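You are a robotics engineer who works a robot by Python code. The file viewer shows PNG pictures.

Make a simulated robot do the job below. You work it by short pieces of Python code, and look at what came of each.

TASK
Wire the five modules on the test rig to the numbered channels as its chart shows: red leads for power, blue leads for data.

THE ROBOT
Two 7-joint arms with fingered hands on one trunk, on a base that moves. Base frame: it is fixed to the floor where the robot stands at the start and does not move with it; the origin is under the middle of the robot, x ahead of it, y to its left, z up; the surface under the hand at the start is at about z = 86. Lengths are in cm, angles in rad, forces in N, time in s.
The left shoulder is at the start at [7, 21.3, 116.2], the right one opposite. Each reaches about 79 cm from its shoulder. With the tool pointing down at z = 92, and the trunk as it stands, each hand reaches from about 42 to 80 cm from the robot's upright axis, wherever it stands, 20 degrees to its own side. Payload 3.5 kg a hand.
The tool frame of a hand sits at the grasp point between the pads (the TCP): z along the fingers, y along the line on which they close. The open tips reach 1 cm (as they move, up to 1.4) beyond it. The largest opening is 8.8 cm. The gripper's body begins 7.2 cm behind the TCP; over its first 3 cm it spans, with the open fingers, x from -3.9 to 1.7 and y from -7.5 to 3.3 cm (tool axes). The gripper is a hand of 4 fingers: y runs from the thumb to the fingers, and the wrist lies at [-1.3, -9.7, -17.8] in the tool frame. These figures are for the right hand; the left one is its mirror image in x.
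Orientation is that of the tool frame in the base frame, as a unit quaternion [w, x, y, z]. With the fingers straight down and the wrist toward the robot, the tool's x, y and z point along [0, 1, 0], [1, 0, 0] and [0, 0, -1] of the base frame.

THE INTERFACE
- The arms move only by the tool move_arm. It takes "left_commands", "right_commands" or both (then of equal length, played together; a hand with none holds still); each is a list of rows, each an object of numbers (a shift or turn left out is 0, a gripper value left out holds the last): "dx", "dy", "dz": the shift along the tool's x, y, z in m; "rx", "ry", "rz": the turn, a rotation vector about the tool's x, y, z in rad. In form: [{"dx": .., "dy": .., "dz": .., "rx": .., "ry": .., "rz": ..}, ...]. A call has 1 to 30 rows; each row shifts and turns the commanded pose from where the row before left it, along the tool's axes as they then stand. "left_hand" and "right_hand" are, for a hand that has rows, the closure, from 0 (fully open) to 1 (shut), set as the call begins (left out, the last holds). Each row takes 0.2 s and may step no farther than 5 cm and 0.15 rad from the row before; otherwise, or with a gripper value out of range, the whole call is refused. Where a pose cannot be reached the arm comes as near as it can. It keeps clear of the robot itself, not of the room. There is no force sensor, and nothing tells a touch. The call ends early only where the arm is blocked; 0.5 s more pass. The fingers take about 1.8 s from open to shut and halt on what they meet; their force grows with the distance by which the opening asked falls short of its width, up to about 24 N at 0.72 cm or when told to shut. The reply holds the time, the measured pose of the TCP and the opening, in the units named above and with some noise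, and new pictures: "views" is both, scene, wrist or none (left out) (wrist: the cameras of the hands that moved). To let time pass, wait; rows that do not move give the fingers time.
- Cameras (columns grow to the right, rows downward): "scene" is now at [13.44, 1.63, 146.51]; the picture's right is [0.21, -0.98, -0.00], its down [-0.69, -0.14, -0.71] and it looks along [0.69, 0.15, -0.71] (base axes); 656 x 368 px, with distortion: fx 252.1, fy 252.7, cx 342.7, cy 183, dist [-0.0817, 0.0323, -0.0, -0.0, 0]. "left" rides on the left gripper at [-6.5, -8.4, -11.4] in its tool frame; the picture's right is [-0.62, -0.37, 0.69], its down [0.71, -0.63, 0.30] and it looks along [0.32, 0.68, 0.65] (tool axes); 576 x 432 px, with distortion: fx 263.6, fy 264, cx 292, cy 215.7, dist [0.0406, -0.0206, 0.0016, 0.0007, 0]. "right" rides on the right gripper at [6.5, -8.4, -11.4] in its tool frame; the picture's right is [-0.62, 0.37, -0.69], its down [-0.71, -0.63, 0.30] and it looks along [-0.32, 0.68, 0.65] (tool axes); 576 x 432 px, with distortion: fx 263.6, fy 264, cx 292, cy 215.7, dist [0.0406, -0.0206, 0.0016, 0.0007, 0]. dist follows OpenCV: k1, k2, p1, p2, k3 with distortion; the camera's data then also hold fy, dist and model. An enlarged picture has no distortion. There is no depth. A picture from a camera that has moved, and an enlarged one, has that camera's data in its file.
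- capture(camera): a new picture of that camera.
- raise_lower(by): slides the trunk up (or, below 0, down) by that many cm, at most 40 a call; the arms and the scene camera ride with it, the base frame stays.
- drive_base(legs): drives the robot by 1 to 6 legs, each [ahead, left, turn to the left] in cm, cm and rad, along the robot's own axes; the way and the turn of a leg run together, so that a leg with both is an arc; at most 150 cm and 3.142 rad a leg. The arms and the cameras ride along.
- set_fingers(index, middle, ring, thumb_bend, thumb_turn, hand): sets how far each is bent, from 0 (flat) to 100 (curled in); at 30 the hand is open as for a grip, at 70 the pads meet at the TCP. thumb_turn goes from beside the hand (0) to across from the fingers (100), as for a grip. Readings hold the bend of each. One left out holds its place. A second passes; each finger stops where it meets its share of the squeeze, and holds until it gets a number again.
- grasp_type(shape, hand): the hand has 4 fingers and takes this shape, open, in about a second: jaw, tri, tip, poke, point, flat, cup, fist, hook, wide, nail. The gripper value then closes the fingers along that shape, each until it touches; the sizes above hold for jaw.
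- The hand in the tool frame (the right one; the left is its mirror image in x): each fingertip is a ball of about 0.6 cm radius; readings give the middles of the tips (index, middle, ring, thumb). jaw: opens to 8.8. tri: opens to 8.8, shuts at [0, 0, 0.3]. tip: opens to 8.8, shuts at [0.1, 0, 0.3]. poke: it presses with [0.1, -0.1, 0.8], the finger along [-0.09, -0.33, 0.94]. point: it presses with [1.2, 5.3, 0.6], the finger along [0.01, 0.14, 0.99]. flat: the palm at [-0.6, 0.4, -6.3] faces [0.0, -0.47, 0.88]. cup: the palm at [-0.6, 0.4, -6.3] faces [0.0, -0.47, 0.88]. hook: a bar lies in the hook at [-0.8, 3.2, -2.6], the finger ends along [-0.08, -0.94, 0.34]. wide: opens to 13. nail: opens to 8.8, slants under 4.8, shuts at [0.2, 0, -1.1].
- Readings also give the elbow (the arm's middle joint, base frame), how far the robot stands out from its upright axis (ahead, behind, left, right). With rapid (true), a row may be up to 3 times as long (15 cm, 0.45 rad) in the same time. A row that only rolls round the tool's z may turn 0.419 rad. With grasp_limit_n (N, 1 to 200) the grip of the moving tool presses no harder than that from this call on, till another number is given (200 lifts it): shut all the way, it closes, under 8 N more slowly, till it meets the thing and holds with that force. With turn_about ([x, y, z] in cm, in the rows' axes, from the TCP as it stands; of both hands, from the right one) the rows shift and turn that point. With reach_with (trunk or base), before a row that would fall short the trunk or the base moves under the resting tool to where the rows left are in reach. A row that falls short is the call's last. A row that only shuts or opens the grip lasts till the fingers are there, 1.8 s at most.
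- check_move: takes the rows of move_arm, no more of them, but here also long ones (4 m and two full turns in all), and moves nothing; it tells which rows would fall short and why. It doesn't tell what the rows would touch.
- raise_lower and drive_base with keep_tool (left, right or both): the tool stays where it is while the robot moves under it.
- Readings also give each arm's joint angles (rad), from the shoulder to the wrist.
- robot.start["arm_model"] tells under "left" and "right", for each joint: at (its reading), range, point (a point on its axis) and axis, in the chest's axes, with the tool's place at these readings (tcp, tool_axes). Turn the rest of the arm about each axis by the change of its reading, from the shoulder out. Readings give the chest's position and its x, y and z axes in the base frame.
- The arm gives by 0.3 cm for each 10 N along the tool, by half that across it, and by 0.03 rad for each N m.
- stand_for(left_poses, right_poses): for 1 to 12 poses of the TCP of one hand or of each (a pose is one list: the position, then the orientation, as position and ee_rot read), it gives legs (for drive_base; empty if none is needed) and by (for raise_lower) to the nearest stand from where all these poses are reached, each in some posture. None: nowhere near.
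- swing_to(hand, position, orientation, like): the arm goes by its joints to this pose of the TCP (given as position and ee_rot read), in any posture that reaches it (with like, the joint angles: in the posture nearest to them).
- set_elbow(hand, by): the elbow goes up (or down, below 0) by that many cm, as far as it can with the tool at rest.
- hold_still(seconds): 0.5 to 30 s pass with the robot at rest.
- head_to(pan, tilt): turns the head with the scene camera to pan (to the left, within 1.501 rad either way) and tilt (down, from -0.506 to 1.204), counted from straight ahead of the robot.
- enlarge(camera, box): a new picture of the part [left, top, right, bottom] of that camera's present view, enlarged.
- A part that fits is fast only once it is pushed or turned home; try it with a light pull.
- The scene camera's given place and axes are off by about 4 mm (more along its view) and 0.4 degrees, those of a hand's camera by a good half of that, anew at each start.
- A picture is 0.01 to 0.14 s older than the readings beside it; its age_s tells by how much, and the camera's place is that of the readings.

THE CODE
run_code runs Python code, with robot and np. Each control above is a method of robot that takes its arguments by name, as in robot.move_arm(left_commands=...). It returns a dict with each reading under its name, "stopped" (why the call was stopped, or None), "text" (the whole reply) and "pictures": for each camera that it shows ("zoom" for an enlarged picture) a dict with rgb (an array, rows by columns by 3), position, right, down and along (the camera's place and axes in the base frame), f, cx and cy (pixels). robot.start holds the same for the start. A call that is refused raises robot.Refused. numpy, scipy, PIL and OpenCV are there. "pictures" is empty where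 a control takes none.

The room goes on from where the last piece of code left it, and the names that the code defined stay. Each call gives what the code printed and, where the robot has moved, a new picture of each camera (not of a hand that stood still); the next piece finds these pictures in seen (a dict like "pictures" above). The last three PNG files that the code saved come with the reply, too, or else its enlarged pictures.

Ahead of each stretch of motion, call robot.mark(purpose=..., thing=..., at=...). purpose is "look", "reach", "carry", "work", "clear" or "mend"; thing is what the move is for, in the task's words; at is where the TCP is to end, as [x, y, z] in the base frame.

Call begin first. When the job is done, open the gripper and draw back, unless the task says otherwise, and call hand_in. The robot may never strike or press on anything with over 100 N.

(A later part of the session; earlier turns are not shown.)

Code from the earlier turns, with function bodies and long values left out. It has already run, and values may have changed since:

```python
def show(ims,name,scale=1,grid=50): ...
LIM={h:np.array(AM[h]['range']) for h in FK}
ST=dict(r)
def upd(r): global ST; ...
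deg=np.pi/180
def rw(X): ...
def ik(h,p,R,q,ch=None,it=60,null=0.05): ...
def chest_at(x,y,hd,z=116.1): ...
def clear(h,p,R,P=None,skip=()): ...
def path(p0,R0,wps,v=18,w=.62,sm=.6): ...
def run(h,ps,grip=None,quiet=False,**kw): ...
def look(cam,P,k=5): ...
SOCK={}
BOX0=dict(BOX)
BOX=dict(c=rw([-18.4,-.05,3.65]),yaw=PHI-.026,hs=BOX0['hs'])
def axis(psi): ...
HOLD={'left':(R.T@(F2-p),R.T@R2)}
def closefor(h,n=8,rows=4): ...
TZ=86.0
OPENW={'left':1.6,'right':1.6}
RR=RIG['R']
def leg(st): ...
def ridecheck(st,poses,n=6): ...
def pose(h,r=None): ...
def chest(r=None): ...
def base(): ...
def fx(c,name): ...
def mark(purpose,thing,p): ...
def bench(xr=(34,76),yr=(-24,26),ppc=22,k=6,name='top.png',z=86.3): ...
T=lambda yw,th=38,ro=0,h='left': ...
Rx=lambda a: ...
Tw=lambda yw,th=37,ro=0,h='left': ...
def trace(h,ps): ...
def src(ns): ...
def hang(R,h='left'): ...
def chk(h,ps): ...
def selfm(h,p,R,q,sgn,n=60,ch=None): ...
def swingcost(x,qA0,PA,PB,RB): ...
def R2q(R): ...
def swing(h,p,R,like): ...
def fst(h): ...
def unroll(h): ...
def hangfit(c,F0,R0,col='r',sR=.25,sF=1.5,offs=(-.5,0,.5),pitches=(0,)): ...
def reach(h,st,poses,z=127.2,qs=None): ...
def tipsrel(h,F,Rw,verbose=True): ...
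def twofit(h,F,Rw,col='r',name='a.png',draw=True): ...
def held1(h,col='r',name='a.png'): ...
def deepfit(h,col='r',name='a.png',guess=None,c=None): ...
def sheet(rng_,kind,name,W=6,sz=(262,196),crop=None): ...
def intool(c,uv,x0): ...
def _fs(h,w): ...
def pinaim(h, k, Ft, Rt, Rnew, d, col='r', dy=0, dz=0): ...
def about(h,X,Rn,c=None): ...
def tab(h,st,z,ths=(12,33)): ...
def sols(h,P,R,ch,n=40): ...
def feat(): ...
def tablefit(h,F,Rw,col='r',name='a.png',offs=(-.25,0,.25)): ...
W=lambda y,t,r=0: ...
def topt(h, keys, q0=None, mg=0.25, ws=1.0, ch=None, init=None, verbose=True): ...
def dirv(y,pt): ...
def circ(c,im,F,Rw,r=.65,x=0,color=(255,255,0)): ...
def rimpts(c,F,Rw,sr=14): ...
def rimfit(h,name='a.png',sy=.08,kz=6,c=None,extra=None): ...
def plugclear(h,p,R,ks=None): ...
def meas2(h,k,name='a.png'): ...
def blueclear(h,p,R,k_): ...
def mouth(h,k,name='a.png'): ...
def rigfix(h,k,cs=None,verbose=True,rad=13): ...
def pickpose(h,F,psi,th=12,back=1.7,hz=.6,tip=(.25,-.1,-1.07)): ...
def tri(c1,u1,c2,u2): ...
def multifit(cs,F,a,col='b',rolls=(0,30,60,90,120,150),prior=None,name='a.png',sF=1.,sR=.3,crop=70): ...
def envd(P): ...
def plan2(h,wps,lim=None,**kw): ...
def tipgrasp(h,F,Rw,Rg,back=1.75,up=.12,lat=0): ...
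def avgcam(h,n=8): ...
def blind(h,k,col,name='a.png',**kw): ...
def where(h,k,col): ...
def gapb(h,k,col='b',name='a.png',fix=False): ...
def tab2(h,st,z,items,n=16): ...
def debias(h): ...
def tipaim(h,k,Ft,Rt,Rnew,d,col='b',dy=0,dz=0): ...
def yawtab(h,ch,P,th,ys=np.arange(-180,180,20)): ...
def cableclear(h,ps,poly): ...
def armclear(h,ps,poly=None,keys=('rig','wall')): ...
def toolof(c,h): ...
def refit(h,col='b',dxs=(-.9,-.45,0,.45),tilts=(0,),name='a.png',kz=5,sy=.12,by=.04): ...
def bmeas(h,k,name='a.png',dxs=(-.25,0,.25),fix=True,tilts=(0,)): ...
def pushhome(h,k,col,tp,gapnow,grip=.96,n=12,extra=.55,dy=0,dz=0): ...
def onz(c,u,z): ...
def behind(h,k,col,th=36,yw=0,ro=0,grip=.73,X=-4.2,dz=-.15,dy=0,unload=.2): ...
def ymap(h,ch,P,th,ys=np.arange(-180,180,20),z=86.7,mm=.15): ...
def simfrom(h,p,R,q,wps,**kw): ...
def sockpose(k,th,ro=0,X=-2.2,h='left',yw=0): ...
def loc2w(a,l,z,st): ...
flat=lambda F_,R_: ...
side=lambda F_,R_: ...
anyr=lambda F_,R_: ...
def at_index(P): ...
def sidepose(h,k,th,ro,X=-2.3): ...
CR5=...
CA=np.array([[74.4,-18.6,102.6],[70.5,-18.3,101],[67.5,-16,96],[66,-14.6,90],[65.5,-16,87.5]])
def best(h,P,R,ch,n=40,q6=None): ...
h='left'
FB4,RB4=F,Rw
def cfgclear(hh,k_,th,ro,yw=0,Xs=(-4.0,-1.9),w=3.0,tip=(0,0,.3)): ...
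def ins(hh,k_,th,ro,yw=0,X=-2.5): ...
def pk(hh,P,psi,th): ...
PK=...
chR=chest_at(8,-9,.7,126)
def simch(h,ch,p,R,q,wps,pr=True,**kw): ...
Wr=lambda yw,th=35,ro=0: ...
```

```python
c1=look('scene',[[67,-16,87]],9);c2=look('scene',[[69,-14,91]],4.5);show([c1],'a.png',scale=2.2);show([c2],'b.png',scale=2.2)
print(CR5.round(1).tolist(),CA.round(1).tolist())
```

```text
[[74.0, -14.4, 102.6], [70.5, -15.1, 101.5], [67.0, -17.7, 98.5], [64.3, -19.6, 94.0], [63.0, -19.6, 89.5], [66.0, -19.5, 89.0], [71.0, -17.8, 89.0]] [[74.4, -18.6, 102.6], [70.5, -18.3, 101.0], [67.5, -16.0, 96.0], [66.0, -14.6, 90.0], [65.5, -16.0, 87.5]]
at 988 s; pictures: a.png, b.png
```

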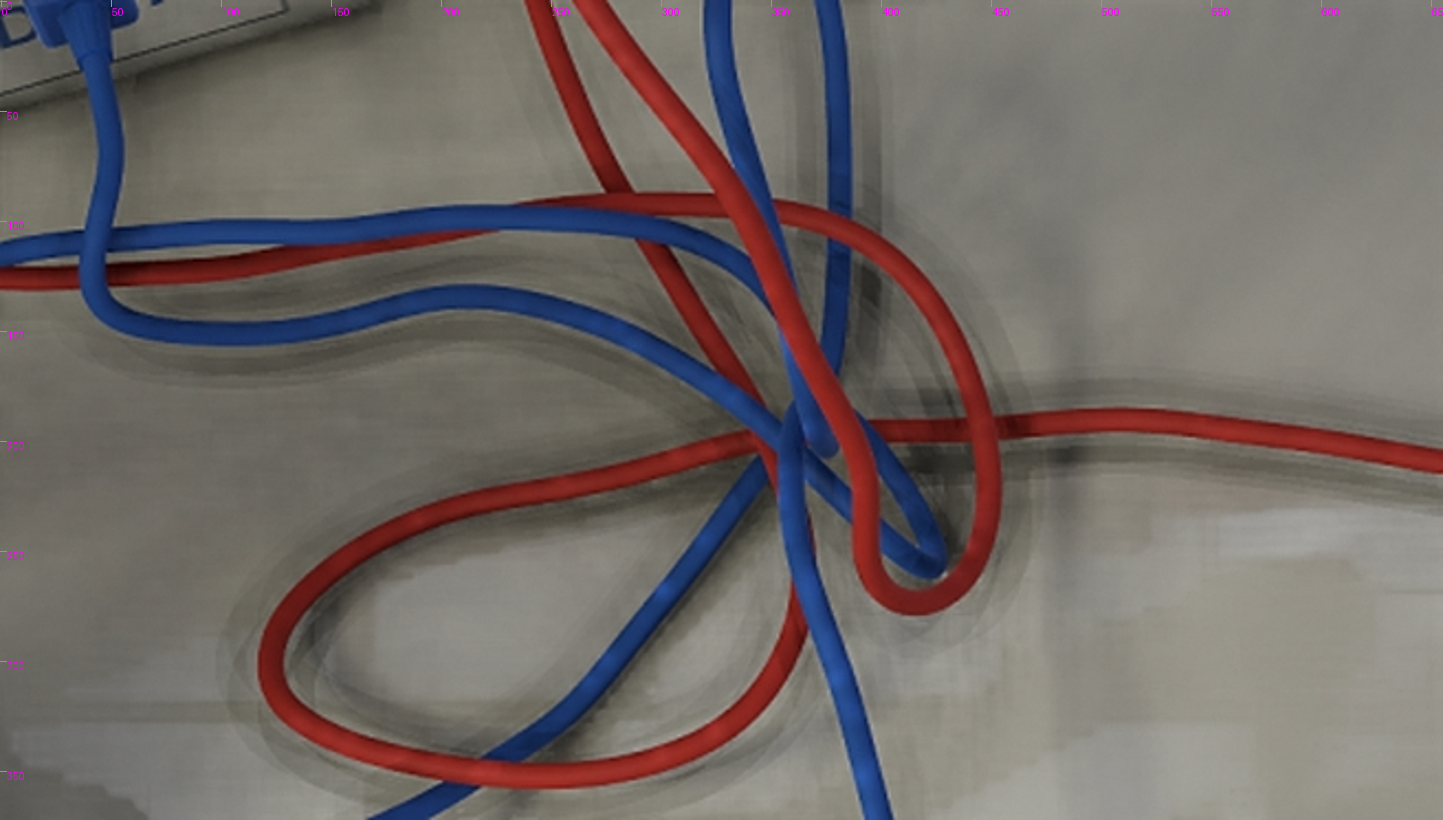

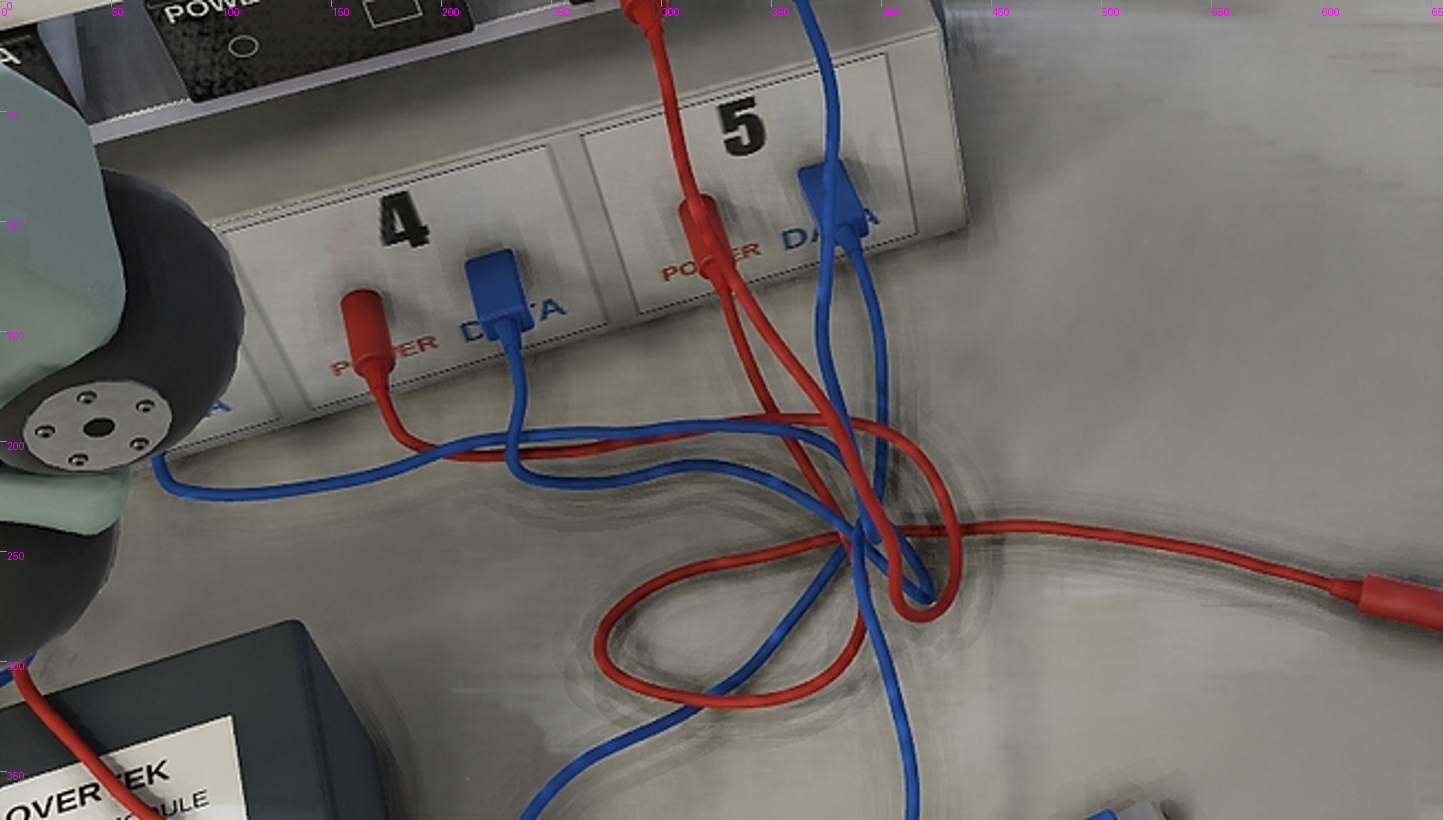

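```python
p,R=pose(h);pk_,Rk=np.array([55.5,-5.9,113.]),Tw(-13,12)
wps=[(p+RR@[-2.0,0,2.5],R,6),((64,9,103),Tw(-2,22)),(pk_,Rk)]
OPENW[h]=3.7
ps=plan2(h,wps,v=18);trace(h,ps)
ST1=(8,-8.5,.58)
print(leg(ST1));ridecheck(ST1,{'left':(pk_,Rk),'right':pose('right')},n=12)
print({k_:v for k_,v in ST.items() if 'stand' in k_ or 'out' in k_})
```

```text
sim rows 15 err 1.20 margin 0.01 q [ 2.96  0.16  0.17  2.44  1.03 -0.59  1.73] elbow [ 37.  -3. 151.] {'rig': (3.8, 36, 0), 'board': (11.3, 41, 5), 'table': (4.8, 46, 0), 'wall': (36.7, 49, 14), 'box': (2.2, 31, 0)} 
check: every row is in reach 
0.39/4 0.41/4 0.41/4 0.42/4 0.38/3 0.29/3 0.22/3 0.16/3 0.11/3 0.07/3 0.05/3 0.05/3 0.01/0 0.01/0 0.01/0
[-0.2896236529677486, 4.050009326621548, 1.3239999999999998]
left ends [ 13.4  39.2 113. ] [-58.7  39.5  26.9] {'rig': (20.7, 40, np.float64(0.0)), 'board': (16.8, 40, np.float64(0.3)), 'table': (27.1, 43, np.float64(0.0)), 'wall': (36.8, 49, np.float64(0.0)), 'box': (19.4, 43, np.float64(0.2))}
right ends [ 42.3  -9.7 107.1] [-34.8 -12.1  21. ] {'rig': (25.3, 36, np.float64(0.8)), 'board': (24.8, 36, np.float64(1.0)), 'table': (21.2, 43, np.float64(0.5)), 'wall': (7.2, 36, np.float64(0.0)), 'box': (16.7, 43, np.float64(1.0))}
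{'stands out': [42.1, 26.5, 63.3, 27.4], "left joints allow a turn about the tool's z of": [1.745, -1.92], "right joints allow a turn about the tool's z of": [1.571, -0.524], 'left hand out of reach, approached as far as the arm can': 'row 13 (row 13: joint 1, 4 at its end (1 is at the shoulder); short by 3.2 cm and 0.017 rad)'}
at 988 s; pictures: scene
```

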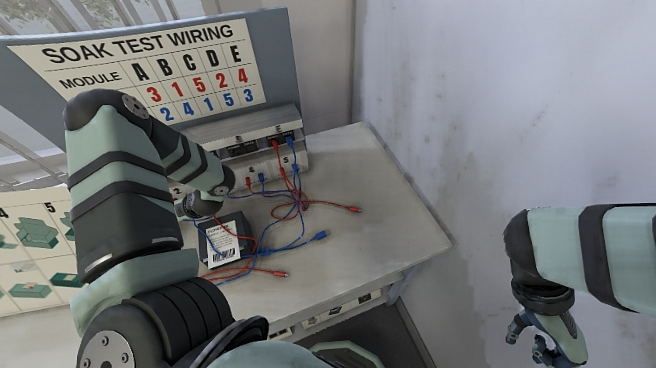

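```python
pk_,Rk=np.array([59,-1,106.]),Tw(-4,4)
wps=[(p+RR@[-2.0,0,2.5],R,6),((64,9,101),Tw(0,20)),(pk_,Rk)]
ps=plan2(h,wps,v=18);trace(h,ps);ridecheck(ST1,{'left':(pk_,Rk)},n=12)
if plan2.ok:
    mark('clear','blue plug in channel 2 DATA',pk_)
    run(h,[(p,R)]*3+ps,grip=.72,grasp_limit_n=10)
    cs=bench((36,80),(-40,32),ppc=15,name='top.png')
    c=fx(robot.capture(camera='left')['pictures']['left'],'left')
```

```text
sim rows 12 err 0.00 margin 0.21 q [ 2.71  0.23 -0.13  2.27  0.88 -0.49  1.66] elbow [ 43.  -6. 148.] {'rig': (3.8, 36, 0), 'board': (11.7, 41, 4), 'table': (4.8, 46, 0), 'wall': (38.3, 49, 11), 'box': (2.2, 31, 0)} 
check: every row is in reach 
0.39/4 0.40/4 0.41/4 0.42/4 0.37/3 0.29/3 0.24/3 0.22/3 0.21/3 0.23/3 0.24/3 0.24/3
left ends [  9.5  43.7 106. ] [-62.1  44.5  19.9] {'rig': (14.0, 36, np.float64(0.1)), 'board': (9.9, 40, np.float64(0.3)), 'table': (20.1, 43, np.float64(0.0)), 'wall': (38.0, 49, np.float64(0.0)), 'box': (12.4, 43, np.float64(0.1))}
t 991.8 left [ 58.89  -1.03 106.11] err [-0.11 -0.03  0.11] [-0.3 -0.  -0.1] open 2.11 q [ 2.72  0.48  0.06  2.27  1.22 -0.44  1.63] chest z 123.17
at 992 s; pictures: scene, left, top.png
```

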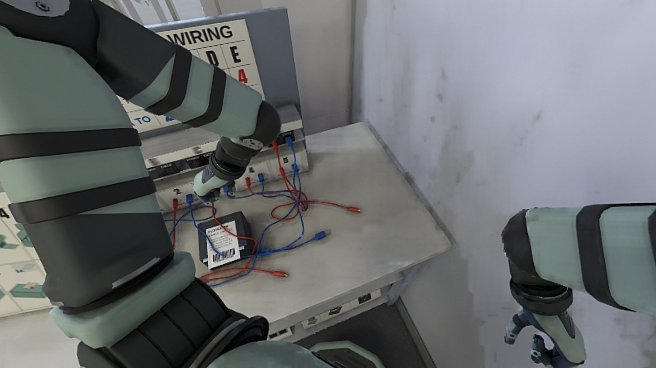

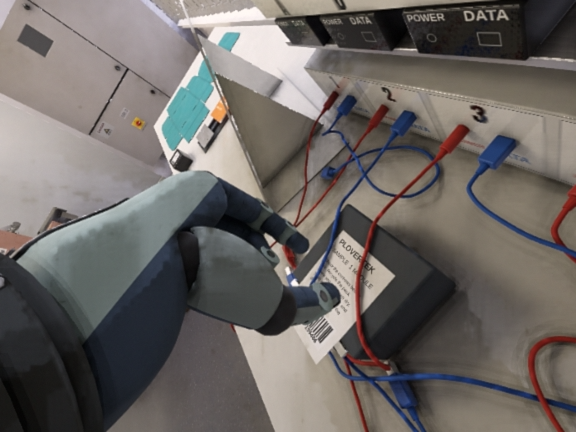

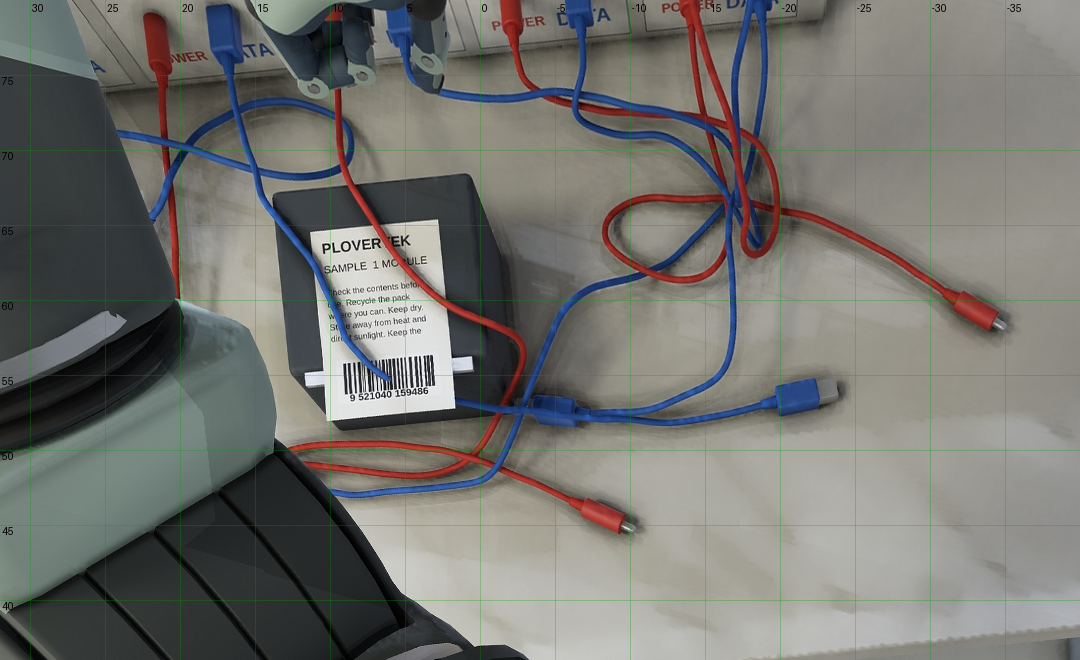

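```python
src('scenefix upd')
mark('reach','blue lead: second plug, for module A DATA',np.array([53.3,-21,87]))
r=upd(robot.drive_base(legs=[leg(ST1)]));print(r['stopped'],base())
r=upd(robot.raise_lower(by=4));r=upd(robot.head_to(pan=-.55,tilt=.85));print(chest()[0],pose('left')[0],pose('right')[0],ST['right_joint angles'])
```

```text
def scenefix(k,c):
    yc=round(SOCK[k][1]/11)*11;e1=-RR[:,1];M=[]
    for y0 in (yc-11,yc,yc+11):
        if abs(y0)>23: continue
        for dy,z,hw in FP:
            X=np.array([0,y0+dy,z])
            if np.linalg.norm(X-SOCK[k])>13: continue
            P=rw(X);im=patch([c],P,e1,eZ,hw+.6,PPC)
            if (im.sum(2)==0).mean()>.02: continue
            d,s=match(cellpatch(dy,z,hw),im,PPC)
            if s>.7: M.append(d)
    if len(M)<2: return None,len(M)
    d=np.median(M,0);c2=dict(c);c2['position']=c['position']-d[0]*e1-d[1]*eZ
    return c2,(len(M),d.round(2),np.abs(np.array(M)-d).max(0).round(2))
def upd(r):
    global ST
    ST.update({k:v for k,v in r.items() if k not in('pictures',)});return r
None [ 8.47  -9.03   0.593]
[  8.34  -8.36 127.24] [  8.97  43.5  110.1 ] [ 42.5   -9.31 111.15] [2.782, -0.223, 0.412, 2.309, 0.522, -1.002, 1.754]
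at 998 s; pictures: scene, right, left
```

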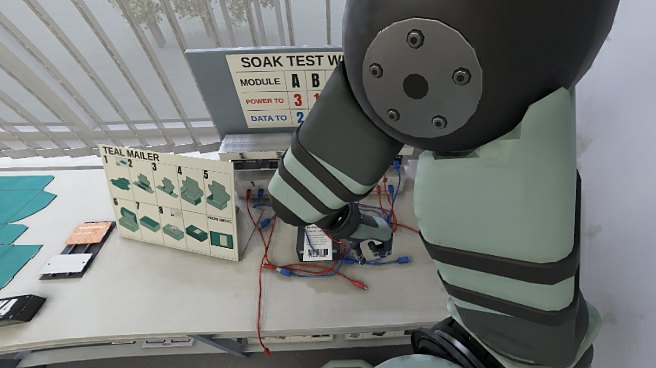

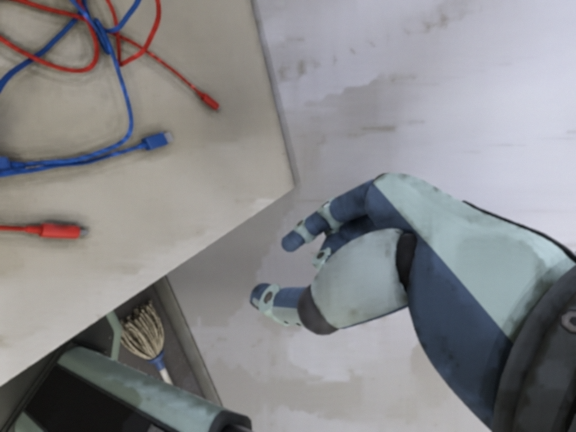

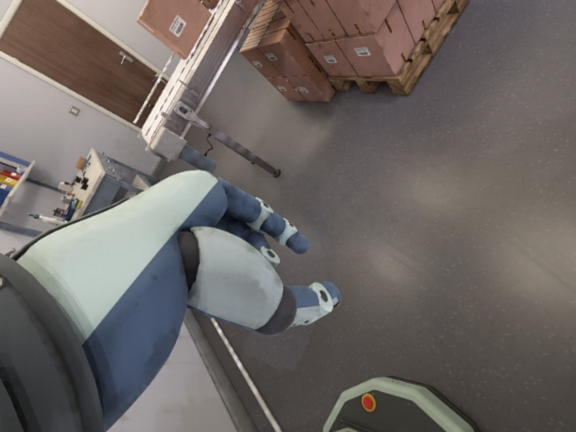

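```python
h='right';k='AD'
c1=look('scene',[[53.5,-21,86.7]],8);c2=look('right',[[53.5,-21,86.7]],6)
F5,R5_=multifit([c1,c2],np.array([53.6,-22.45,86.75]),axis(-79*deg),prior=anyr,name='a.png')
cs=bench((28,80),(-26,34),ppc=16,name='top.png')
print(ST['right_fingertips'],ST['right_opening'])
```

```text
134 [ 53.66 -22.63  86.71] yaw -79 pitch 4 roll -3
  132 [ 53.66 -22.64  86.7 ] yaw -79 pitch 4 roll -3
  125 [ 53.64 -22.53  86.67] yaw -79 pitch 3 roll 67
[[0.12, 1.98, 0.41], [-0.73, -0.26, -3.96], [-2.12, -0.58, -4.65], [0.0, -1.96, 0.22]] 2.45
at 998 s; pictures: a.png, top.png
```

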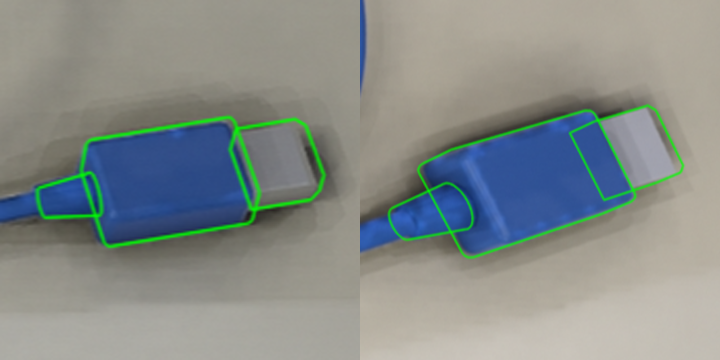

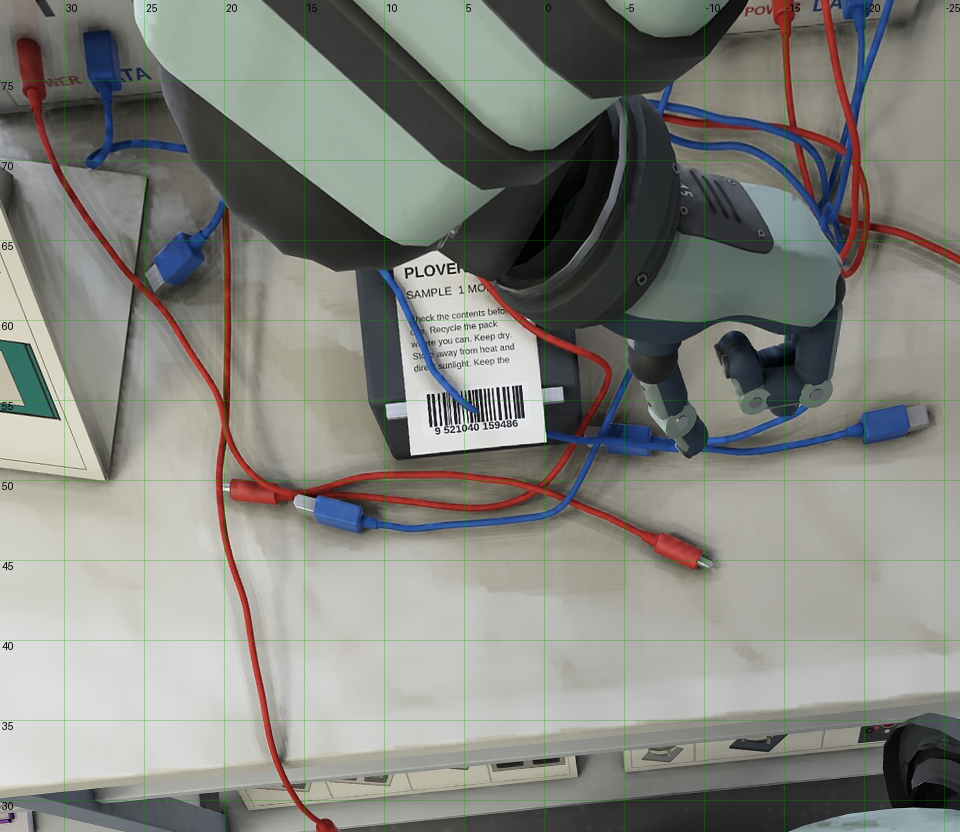

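```python
ims=[]
for nm,P,psi in (('P4',(52.5,-3.6,86.8),88),('B1b',(48.3,14,86.8),78),('B4b',(62.5,23.2,87.1),113)):
    cs_=[look('scene',[np.array(P)-axis(psi*deg)*1.2],8)]
    if nm=='P4': cs_.append(look('right',[np.array(P)-axis(psi*deg)*1.2],6))
    print(nm);a=axis(psi*deg)+[0,0,-.5*(nm=='B4b')];globals()['F'+nm],globals()['R'+nm]=multifit(cs_,np.array(P),a,prior=None if nm=='B4b' else anyr,name=None);ims+=multifit.ims
show(ims,'a.png',grid=0)
show([look('scene',[[48,13,86.8]],9),look('scene',[[52.5,-5,86.8]],9)],'b.png',scale=1.2)
```

```text
P4
  78 [52.45 -3.91 86.71] yaw 85 pitch -1 roll 36
  77 [52.18 -3.86 87.27] yaw 89 pitch 8 roll -14
  77 [52.45 -3.92 86.71] yaw 85 pitch -1 roll 35
B1b
  53 [48.02 14.07 86.86] yaw 76 pitch 4 roll -84
  50 [48.05 14.1  86.79] yaw 76 pitch 1 roll -13
  46 [48.04 14.08 86.86] yaw 76 pitch 3 roll -21
B4b
  56 [62.3  23.24 87.41] yaw 110 pitch -31 roll -9
  54 [62.34 23.27 87.34] yaw 110 pitch -31 roll -9
  53 [62.33 23.26 87.36] yaw 110 pitch -31 roll -10
at 998 s; pictures: a.png, b.png
```

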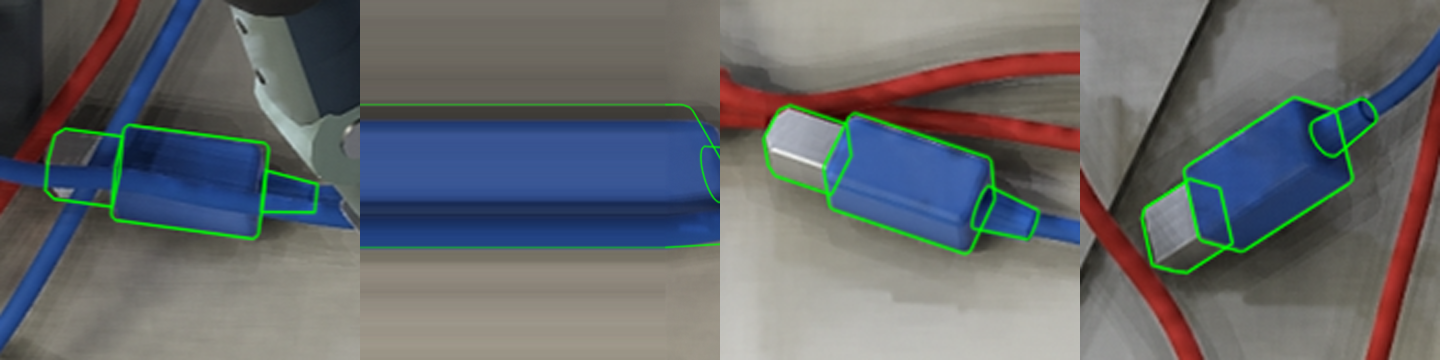

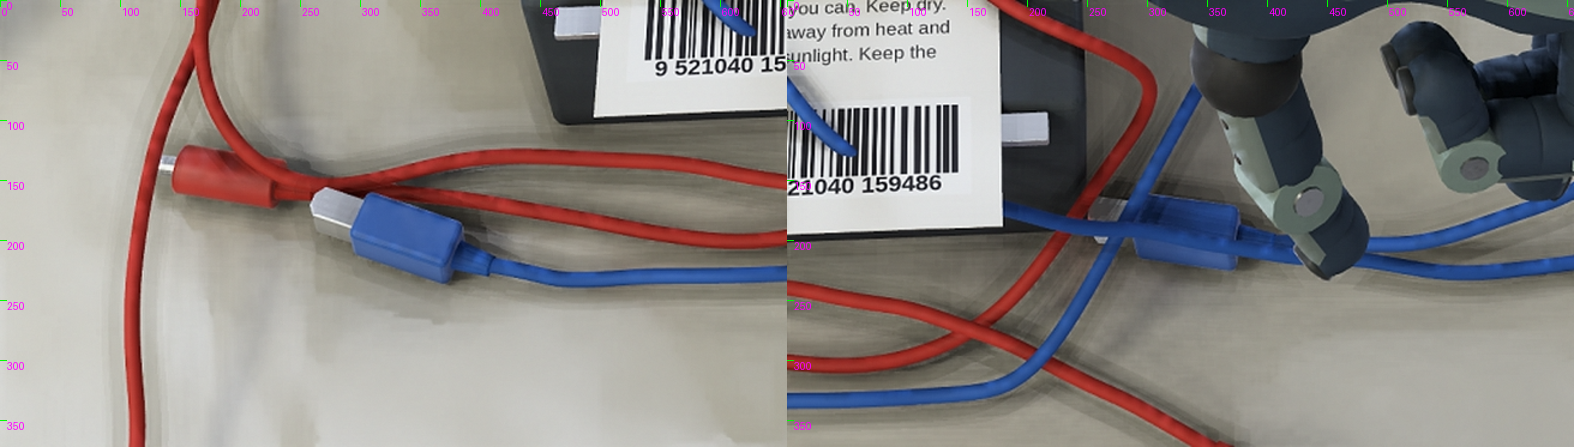

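```python
k='CD';FB4,RB4=np.array([62.45,23.22,87.2]),RB4
Rg=Wr(111,9);qg=tipgrasp(h,FB4,RB4,Rg,back=1.75,up=0)
OPENW[h]=3.9
p,R=pose(h)
wps=[((52,6,105),Wr(65,0)),((60,18,98),Wr(103,8)),(qg+[0,0,4],Rg,9)]
ps=plan2(h,wps,v=20,w=.7);trace(h,ps)
q=np.array(ST[h+'_joint angles'])
for p_,R_ in ps: q,e,P=ik(h,p_,R_,q,it=25,null=.1)
pi_,Ri_=ins(h,'CD',33,0,X=-4.5)
_=simch(h,chest(),qg,Rg,q,[(qg+[0,-.5,4],Rg),((63,15,99),Wr(70,18)),((66,7,102),Wr(25,28)),(pi_,Ri_),ins(h,'CD',33,0,X=-1.8)])
print([(th,round(best(h,*ins(h,'CD',th,0,X=-3),chest())[0],2)) for th in (20,25,30,35,40)])
```

```text
sim rows 18 err 0.00 margin 0.20 q [ 1.78 -0.02  0.58  1.26  0.55  0.19  0.13] elbow [ 49.  -4. 131.] {'rig': (6.4, 41, 16), 'board': (4.6, 36, 17), 'table': (6.5, 43, 17), 'wall': (36.9, 54, 0), 'box': (7.5, 46, 11)} 
check: every row is in reach 
0.23/3 0.26/1 0.25/1 0.23/1 0.22/1 0.20/1 0.20/1 0.21/1 0.23/1 0.26/1 0.29/1 0.33/1 0.35/1 0.36/1 0.36/1 0.36/1 0.37/1 0.38/1
0.36/1 0.39/1 0.42/1 0.45/1 0.47/1 0.48/1 0.45/4 0.37/4 0.29/4 0.24/4 0.20/4 0.18/4 0.16/4 0.15/4 0.15/4 0.15/4 0.16/4 0.16/4 0.18/4 0.19/1 0.18/1 [ 1.82 -0.22  0.21  0.96  1.24 -0.51  1.68] {'rig': 1.7, 'board': 3.2, 'table': 2.8, 'wall': 37.7, 'box': 5.4}
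[(20, np.float64(0.15)), (25, np.float64(0.17)), (30, np.float64(0.19)), (35, np.float64(0.19)), (40, np.float64(0.18))]
at 998 s; pictures: scene
```

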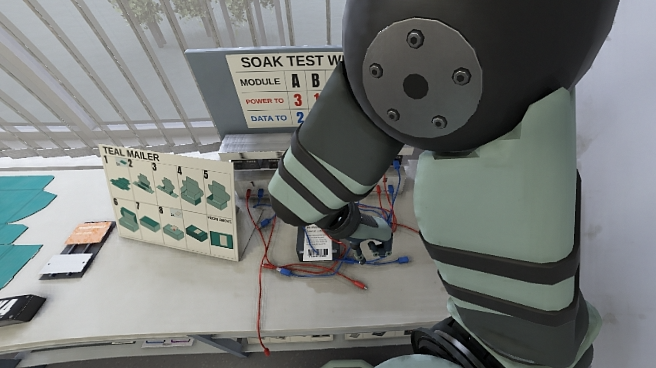

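```python
mark('reach','blue lead from channel 1: second plug, for module C DATA',qg)
if plan2.ok:
    run(h,ps+[ps[-1]],grip=.72);fst(h)
    c1=look('scene',[FB4-RB4[:,0]*1.2],8);c2=look(h,[FB4-RB4[:,0]*1.2],4)
    FB4,RB4=multifit([c2,c1],FB4,RB4[:,0],rolls=(0,-20,20),name='a.png');tipsrel(h,FB4,RB4)
```

```text
t 1002.3 right [63.14 21.59 92.24] err [ 0.08 -0.13 -0.15] [-0.   0.1  0.2] open 2.21 q [ 1.86 -0.17  0.32  1.32  0.38  0.13  0.37] chest z 127.16
 open 2.21 tips [[0.14, 1.86, 0.39], [-0.04, -1.94, 0.31]] dist 3.81 bend [58.0, 93.0, 95.0, 59.0, 100.0] t 1002.3
  146 [62.28 23.22 87.42] yaw 111 pitch -31 roll -12
  145 [62.28 23.22 87.41] yaw 111 pitch -31 roll -12
  121 [62.37 23.31 87.16] yaw 116 pitch -23 roll 24
 tips vs plug [[-3.69, -2.1, 2.98], [-3.89, 1.7, 2.92]] mid [-3.79 -0.2   2.95]
at 1002 s; pictures: scene, right, a.png
```

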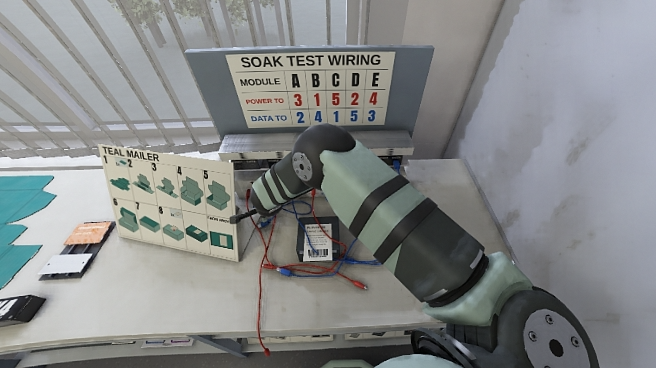

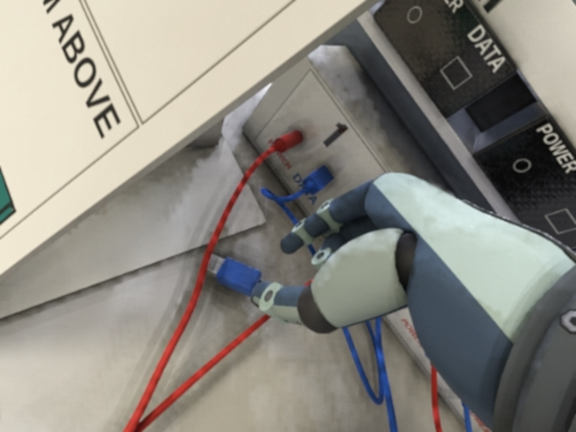

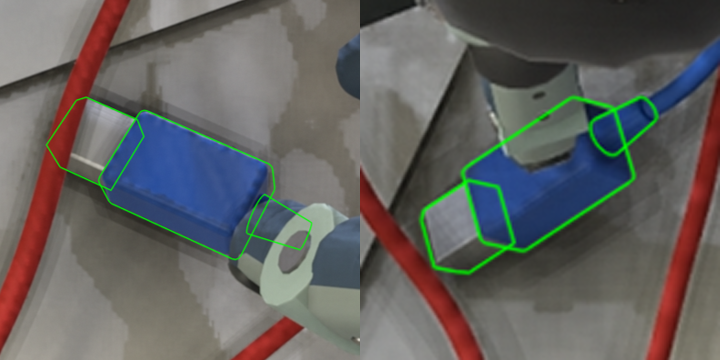

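```python
def Qt(h,t):
    t=t*deg
    return np.array([[np.cos(t),0,np.sin(t)],[0,-1,0],[np.sin(t),0,-np.cos(t)]]).T if h=='right' else np.array([[-np.cos(t),0,np.sin(t)],[0,1,0],[-np.sin(t),0,-np.cos(t)]]).T
if RB4[2,2]<0: RB4=RB4@Rx(np.pi)
Rg=RB4@Rx(3*deg)@Qt(h,40).T;print(hang(Rg,h))
qg=tipgrasp(h,FB4+[0,0,-.08],RB4,Rg,back=1.8,up=0)
ps=plan2(h,[(qg+[0,0,1.5],Rg,5),(qg,Rg,3)]);trace(h,ps)
if plan2.ok:
    run(h,ps+[ps[-1]])
    c1=look('scene',[FB4-RB4[:,0]*1.2],8);c2=look(h,[FB4-RB4[:,0]*1.2],4)
    FB4,RB4=multifit([c2,c1],FB4,RB4[:,0],rolls=(0,-15),name='a.png');tipsrel(h,FB4,RB4)
```

```text
yaw 115 th 9 roll 7
sim rows 8 err 0.00 margin 0.25 q [ 1.69 -0.05  0.51  1.28  0.45  0.42  0.1 ] elbow [ 49.  -3. 128.] {'rig': (6.3, 41, 0), 'board': (4.6, 36, 0), 'table': (2.3, 43, 6), 'wall': (39.2, 54, 7), 'box': (4.3, 21, 6)} 
check: every row is in reach 
0.25/1 0.27/1 0.28/1 0.29/1 0.31/1 0.32/1 0.34/1 0.35/1
t 1004.2 right [62.73 21.65 88.55] err [-0.13 -0.03 -0.06] [ 0.2 -0.1 -0.1] open 2.21 q [ 1.75 -0.21  0.26  1.32  0.35  0.35  0.35] chest z 127.16
  149 [62.59 23.31 86.93] yaw 113 pitch -28 roll -6
  148 [62.6  23.31 86.92] yaw 113 pitch -28 roll -6
 tips vs plug [[-1.87, -1.43, 0.53], [-1.95, 2.37, 0.48]] mid [-1.91  0.47  0.51]
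at 1004 s; pictures: scene, right, a.png
```

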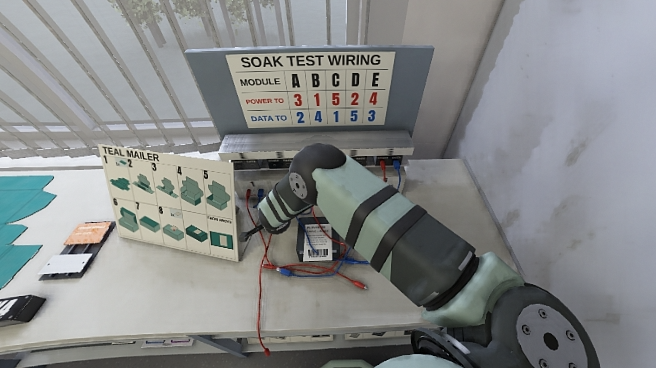

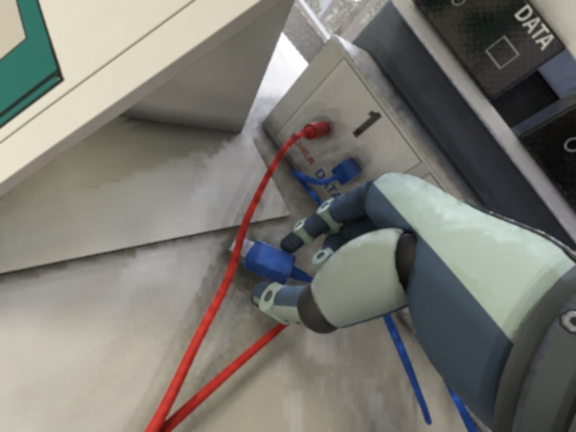

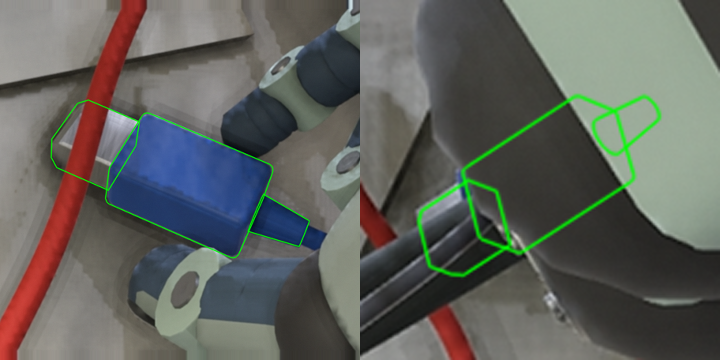

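```python
def lowpt(F_,R_):
    P=np.array([[1.3,sy*.6,sz*.18] for sy in(-1,1) for sz in(-1,1)]+[[1.1,sy*.6,sz*.33] for sy in(-1,1) for sz in(-1,1)]+[[x_,sy*.75,sz*.55] for x_ in(0,-2.8) for sy in(-1,1) for sz in(-1,1)])
    return (F_+P@R_.T)[:,2].min()
onb=lambda F_,R_:np.r_[(lowpt(F_,R_)-TZ-.05)/.08]
FB4,RB4=multifit([c2],FB4,RB4[:,0],rolls=(0,-10),prior=onb,name=None);tipsrel(h,FB4,RB4)
p,R=pose(h);qg=tipgrasp(h,FB4,RB4,R,back=1.85,up=.08);print(qg-p)
run(h,path(p,R,[(qg,R)],v=1.5,sm=.2),quiet=True);closefor(h,10,5);fst(h)
p,R=pose(h);HOLD[h]=(R.T@(FB4-p),R.T@RB4);refit(h,'b',dxs=(-.2,0,.2))
```

```text
151 [62.61 23.31 86.91] yaw 113 pitch -28 roll -6
  150 [62.61 23.31 86.91] yaw 113 pitch -28 roll -6
 tips vs plug [[-1.86, -1.43, 0.53], [-1.96, 2.37, 0.49]] mid [-1.91  0.47  0.51]
[ 0.553  0.067 -0.342]
t 1007.1 open 0.98 [ 0.13  1.    0.35  0.04 -1.28  0.13]
 open 0.98 tips [[0.13, 1.0, 0.35], [0.04, -1.28, 0.13]] dist 2.29 bend [66.0, 100.0, 100.0, 64.0, 100.0] t 1007.1
 refit [153, 150, 149] [ 1.62 -0.37  1.52] tilt 37.4 yaw -6.3 yaw 112.5 pitch -29.4 roll -5.2 [[-2.03, -1.16, 0.02], [-1.99, 1.13, 0.15]]
at 1007 s; pictures: scene, right, a.png
```

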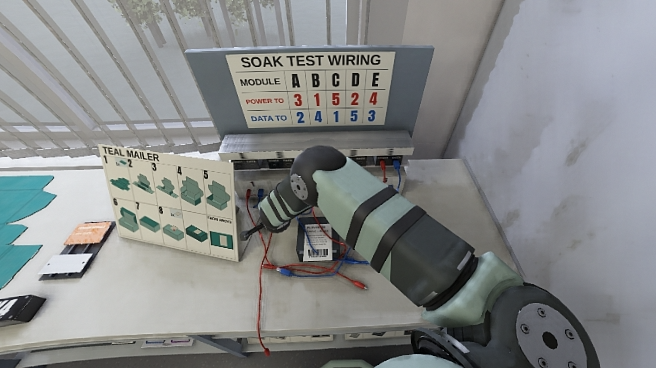

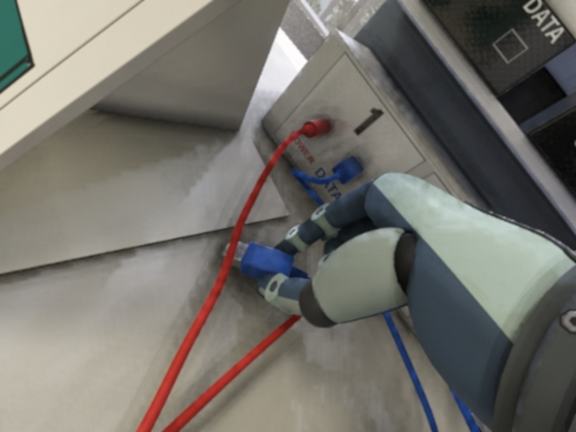

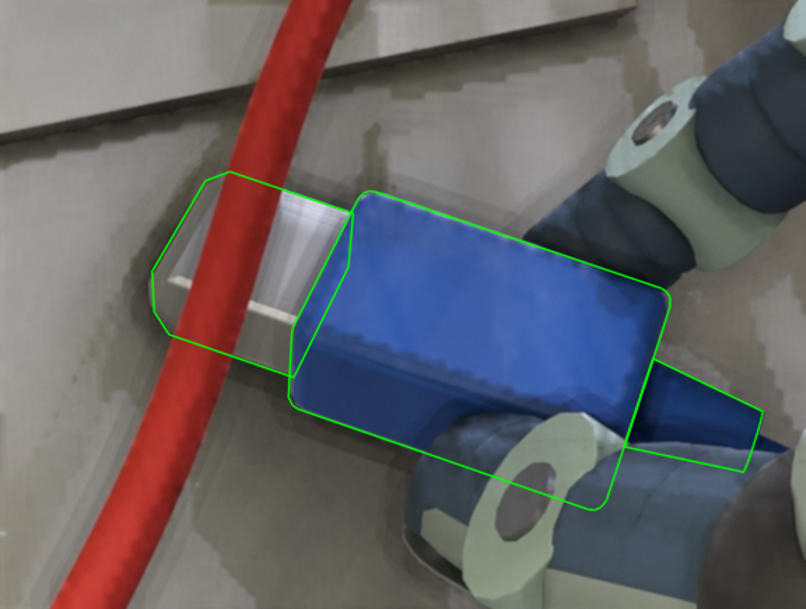

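```python
debias(h);f,Q=HOLD[h];p,R=pose(h)
Ri=RR@Q.T;print(hang(RR.T@Ri,h))
Ri=T(-3,34,0,h);qi=rw(SOCK[k]+[-3.4,0,0])-Ri@f
OPENW[h]=2.3
wps=[(p+[.4,-1.8,2],R,5),((63.3,17,95),Wr(100,10,3)),((63.5,12,100),Wr(65,20)),((66,6.5,102.3),Wr(25,29)),(qi,Ri,7)]
ps=plan2(h,wps,v=10,w=.55);trace(h,ps)
if plan2.ok:
    mark('carry','blue lead from channel 1: plug to module C DATA',qi)
    run(h,ps+[ps[-1]],grip=1.0,grasp_limit_n=12);fst(h)
    Ft,Rt=bmeas(h,k,tilts=(-40,-20,0,20))
```

```text
yaw -6 th 37 roll -3
sim rows 26 err 0.00 margin 0.17 q [ 1.92 -0.23  0.28  1.18  1.26 -0.48  1.86] elbow [ 45.  -0. 134.] {'rig': (5.2, 43, 25), 'board': (4.4, 36, 0), 'table': (2.1, 43, 0), 'wall': (37.3, 54, 9), 'box': (4.1, 21, 0)} 
check: every row is in reach 
0.23/1 0.26/1 0.30/1 0.34/1 0.38/1 0.42/1 0.45/1 0.47/1 0.49/1 0.50/1 0.50/1 0.43/4 0.37/4 0.32/4 0.28/4 0.25/4 0.23/4 0.21/4 0.20/4 0.19/4 0.19/4 0.19/4 0.19/4 0.18/4 0.18/1 0.17/1
t 1012.9 right [ 70.53   2.79 103.02] err [ 0.09 -0.09  0.08] [ 0.3 -0.  -0.2] open 0.7 q [ 1.93 -0.22  0.29  1.21  1.25 -0.47  1.87] chest z 127.16
 open 0.7 tips [[0.09, 0.83, 0.3], [-0.19, -1.3, 0.19]] dist 2.15 bend [65.0, 100.0, 100.0, 64.0, 100.0] t 1012.9
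 rigfix n 5 shift(rig) [-0.046  0.062  0.104] rot [ 0.045 -0.037  0.001] resid [0.02 0.   0.   0.   0.01]
 refit [147, 147, 147, 146] [ 1.4  -0.4   1.66] tilt 38.0 yaw -8.3 yaw 5.9 pitch -3.9 roll -0.6 [[-2.03, -0.95, 0.25], [-2.0, 1.2, 0.21]]
 front [-3.43  0.05 -0.09] tip [-2.14  0.18 -0.18] yaw 5.9 pitch -3.9 roll -3.1 hand yaw -2 th 34 roll 0
at 1013 s; pictures: scene, right, a.png
```

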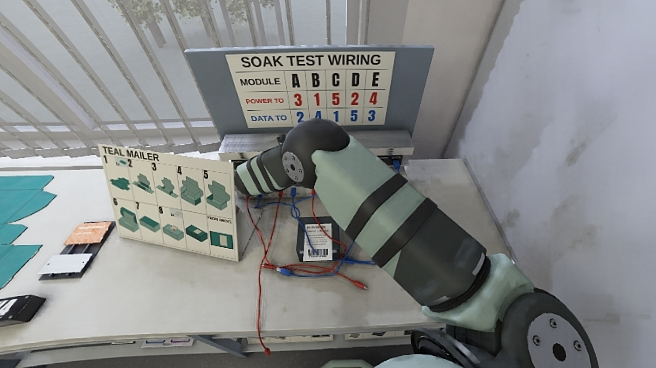

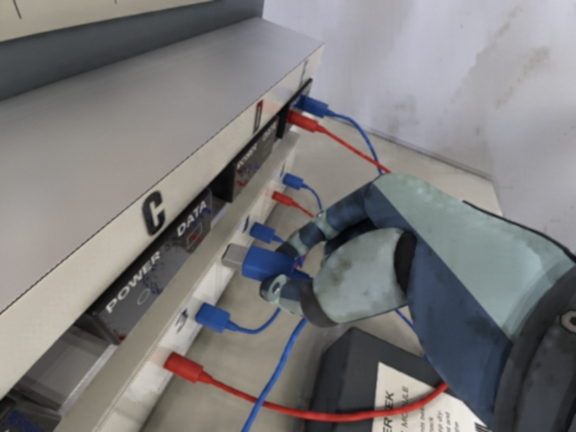

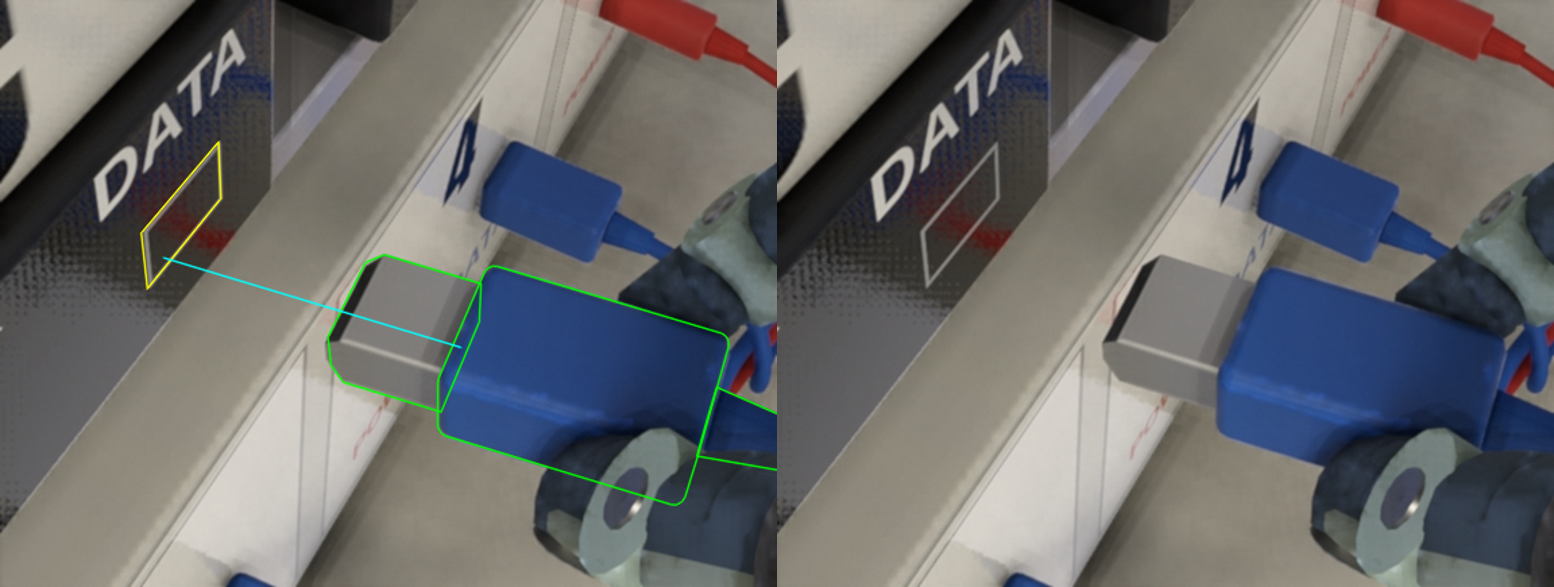

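```python
f,Q=HOLD[h];p,R=pose(h);Rn=RR@Rt.T@R;print(hang(RR.T@Rn,h));q=tipaim(h,k,Ft,Rt,Rn,.3)
ps=plan2(h,[(q,Rn)],v=2.5,sm=.3);print(plugclear(h,q,Rn))
if plan2.ok:
    mark('work','blue plug into module C DATA',q)
    run(h,ps+[ps[-1]]);fst(h);Ft,Rt=bmeas(h,k)
```

```text
yaw -9 th 37 roll -4
sim rows 6 err 0.00 margin 0.15 q [ 1.87 -0.26  0.18  1.06  1.21 -0.58  1.94] elbow [ 45.   0. 133.] {'rig': (3.2, 43, 5), 'board': (9.9, 0, 4), 'table': (16.4, 46, 4), 'wall': (40.9, 54, 0), 'box': (10.4, 46, 0)} 
check: every row is in reach 
{}
t 1015.0 right [ 72.27   3.19 102.96] err [-0.01  0.08 -0.  ] [-0.3  0.2 -0.2] open 0.71 q [ 1.86 -0.23  0.25  1.05  1.28 -0.52  1.9 ] chest z 127.16
 open 0.71 tips [[0.09, 0.83, 0.3], [-0.03, -1.41, 0.33]] dist 2.24 bend [65.0, 100.0, 100.0, 64.0, 100.0] t 1015.0
 rigfix n 4 shift(rig) [-0.121  0.104  0.108] rot [-0.006  0.015 -0.015] resid [0. 0. 0. 0.]
 refit [153, 152, 151] [ 1.43 -0.3   1.68] tilt 38.9 yaw -4.7 yaw -3.7 pitch -1.0 roll 2.9 [[-1.99, -0.98, 0.22], [-1.89, 1.26, 0.14]]
 front [-1.57 -0.1   0.04] tip [-0.27 -0.19  0.01] yaw -3.7 pitch -1.0 roll 0.4 hand yaw -8 th 38 roll -3
at 1015 s; pictures: scene, right, a.png
```

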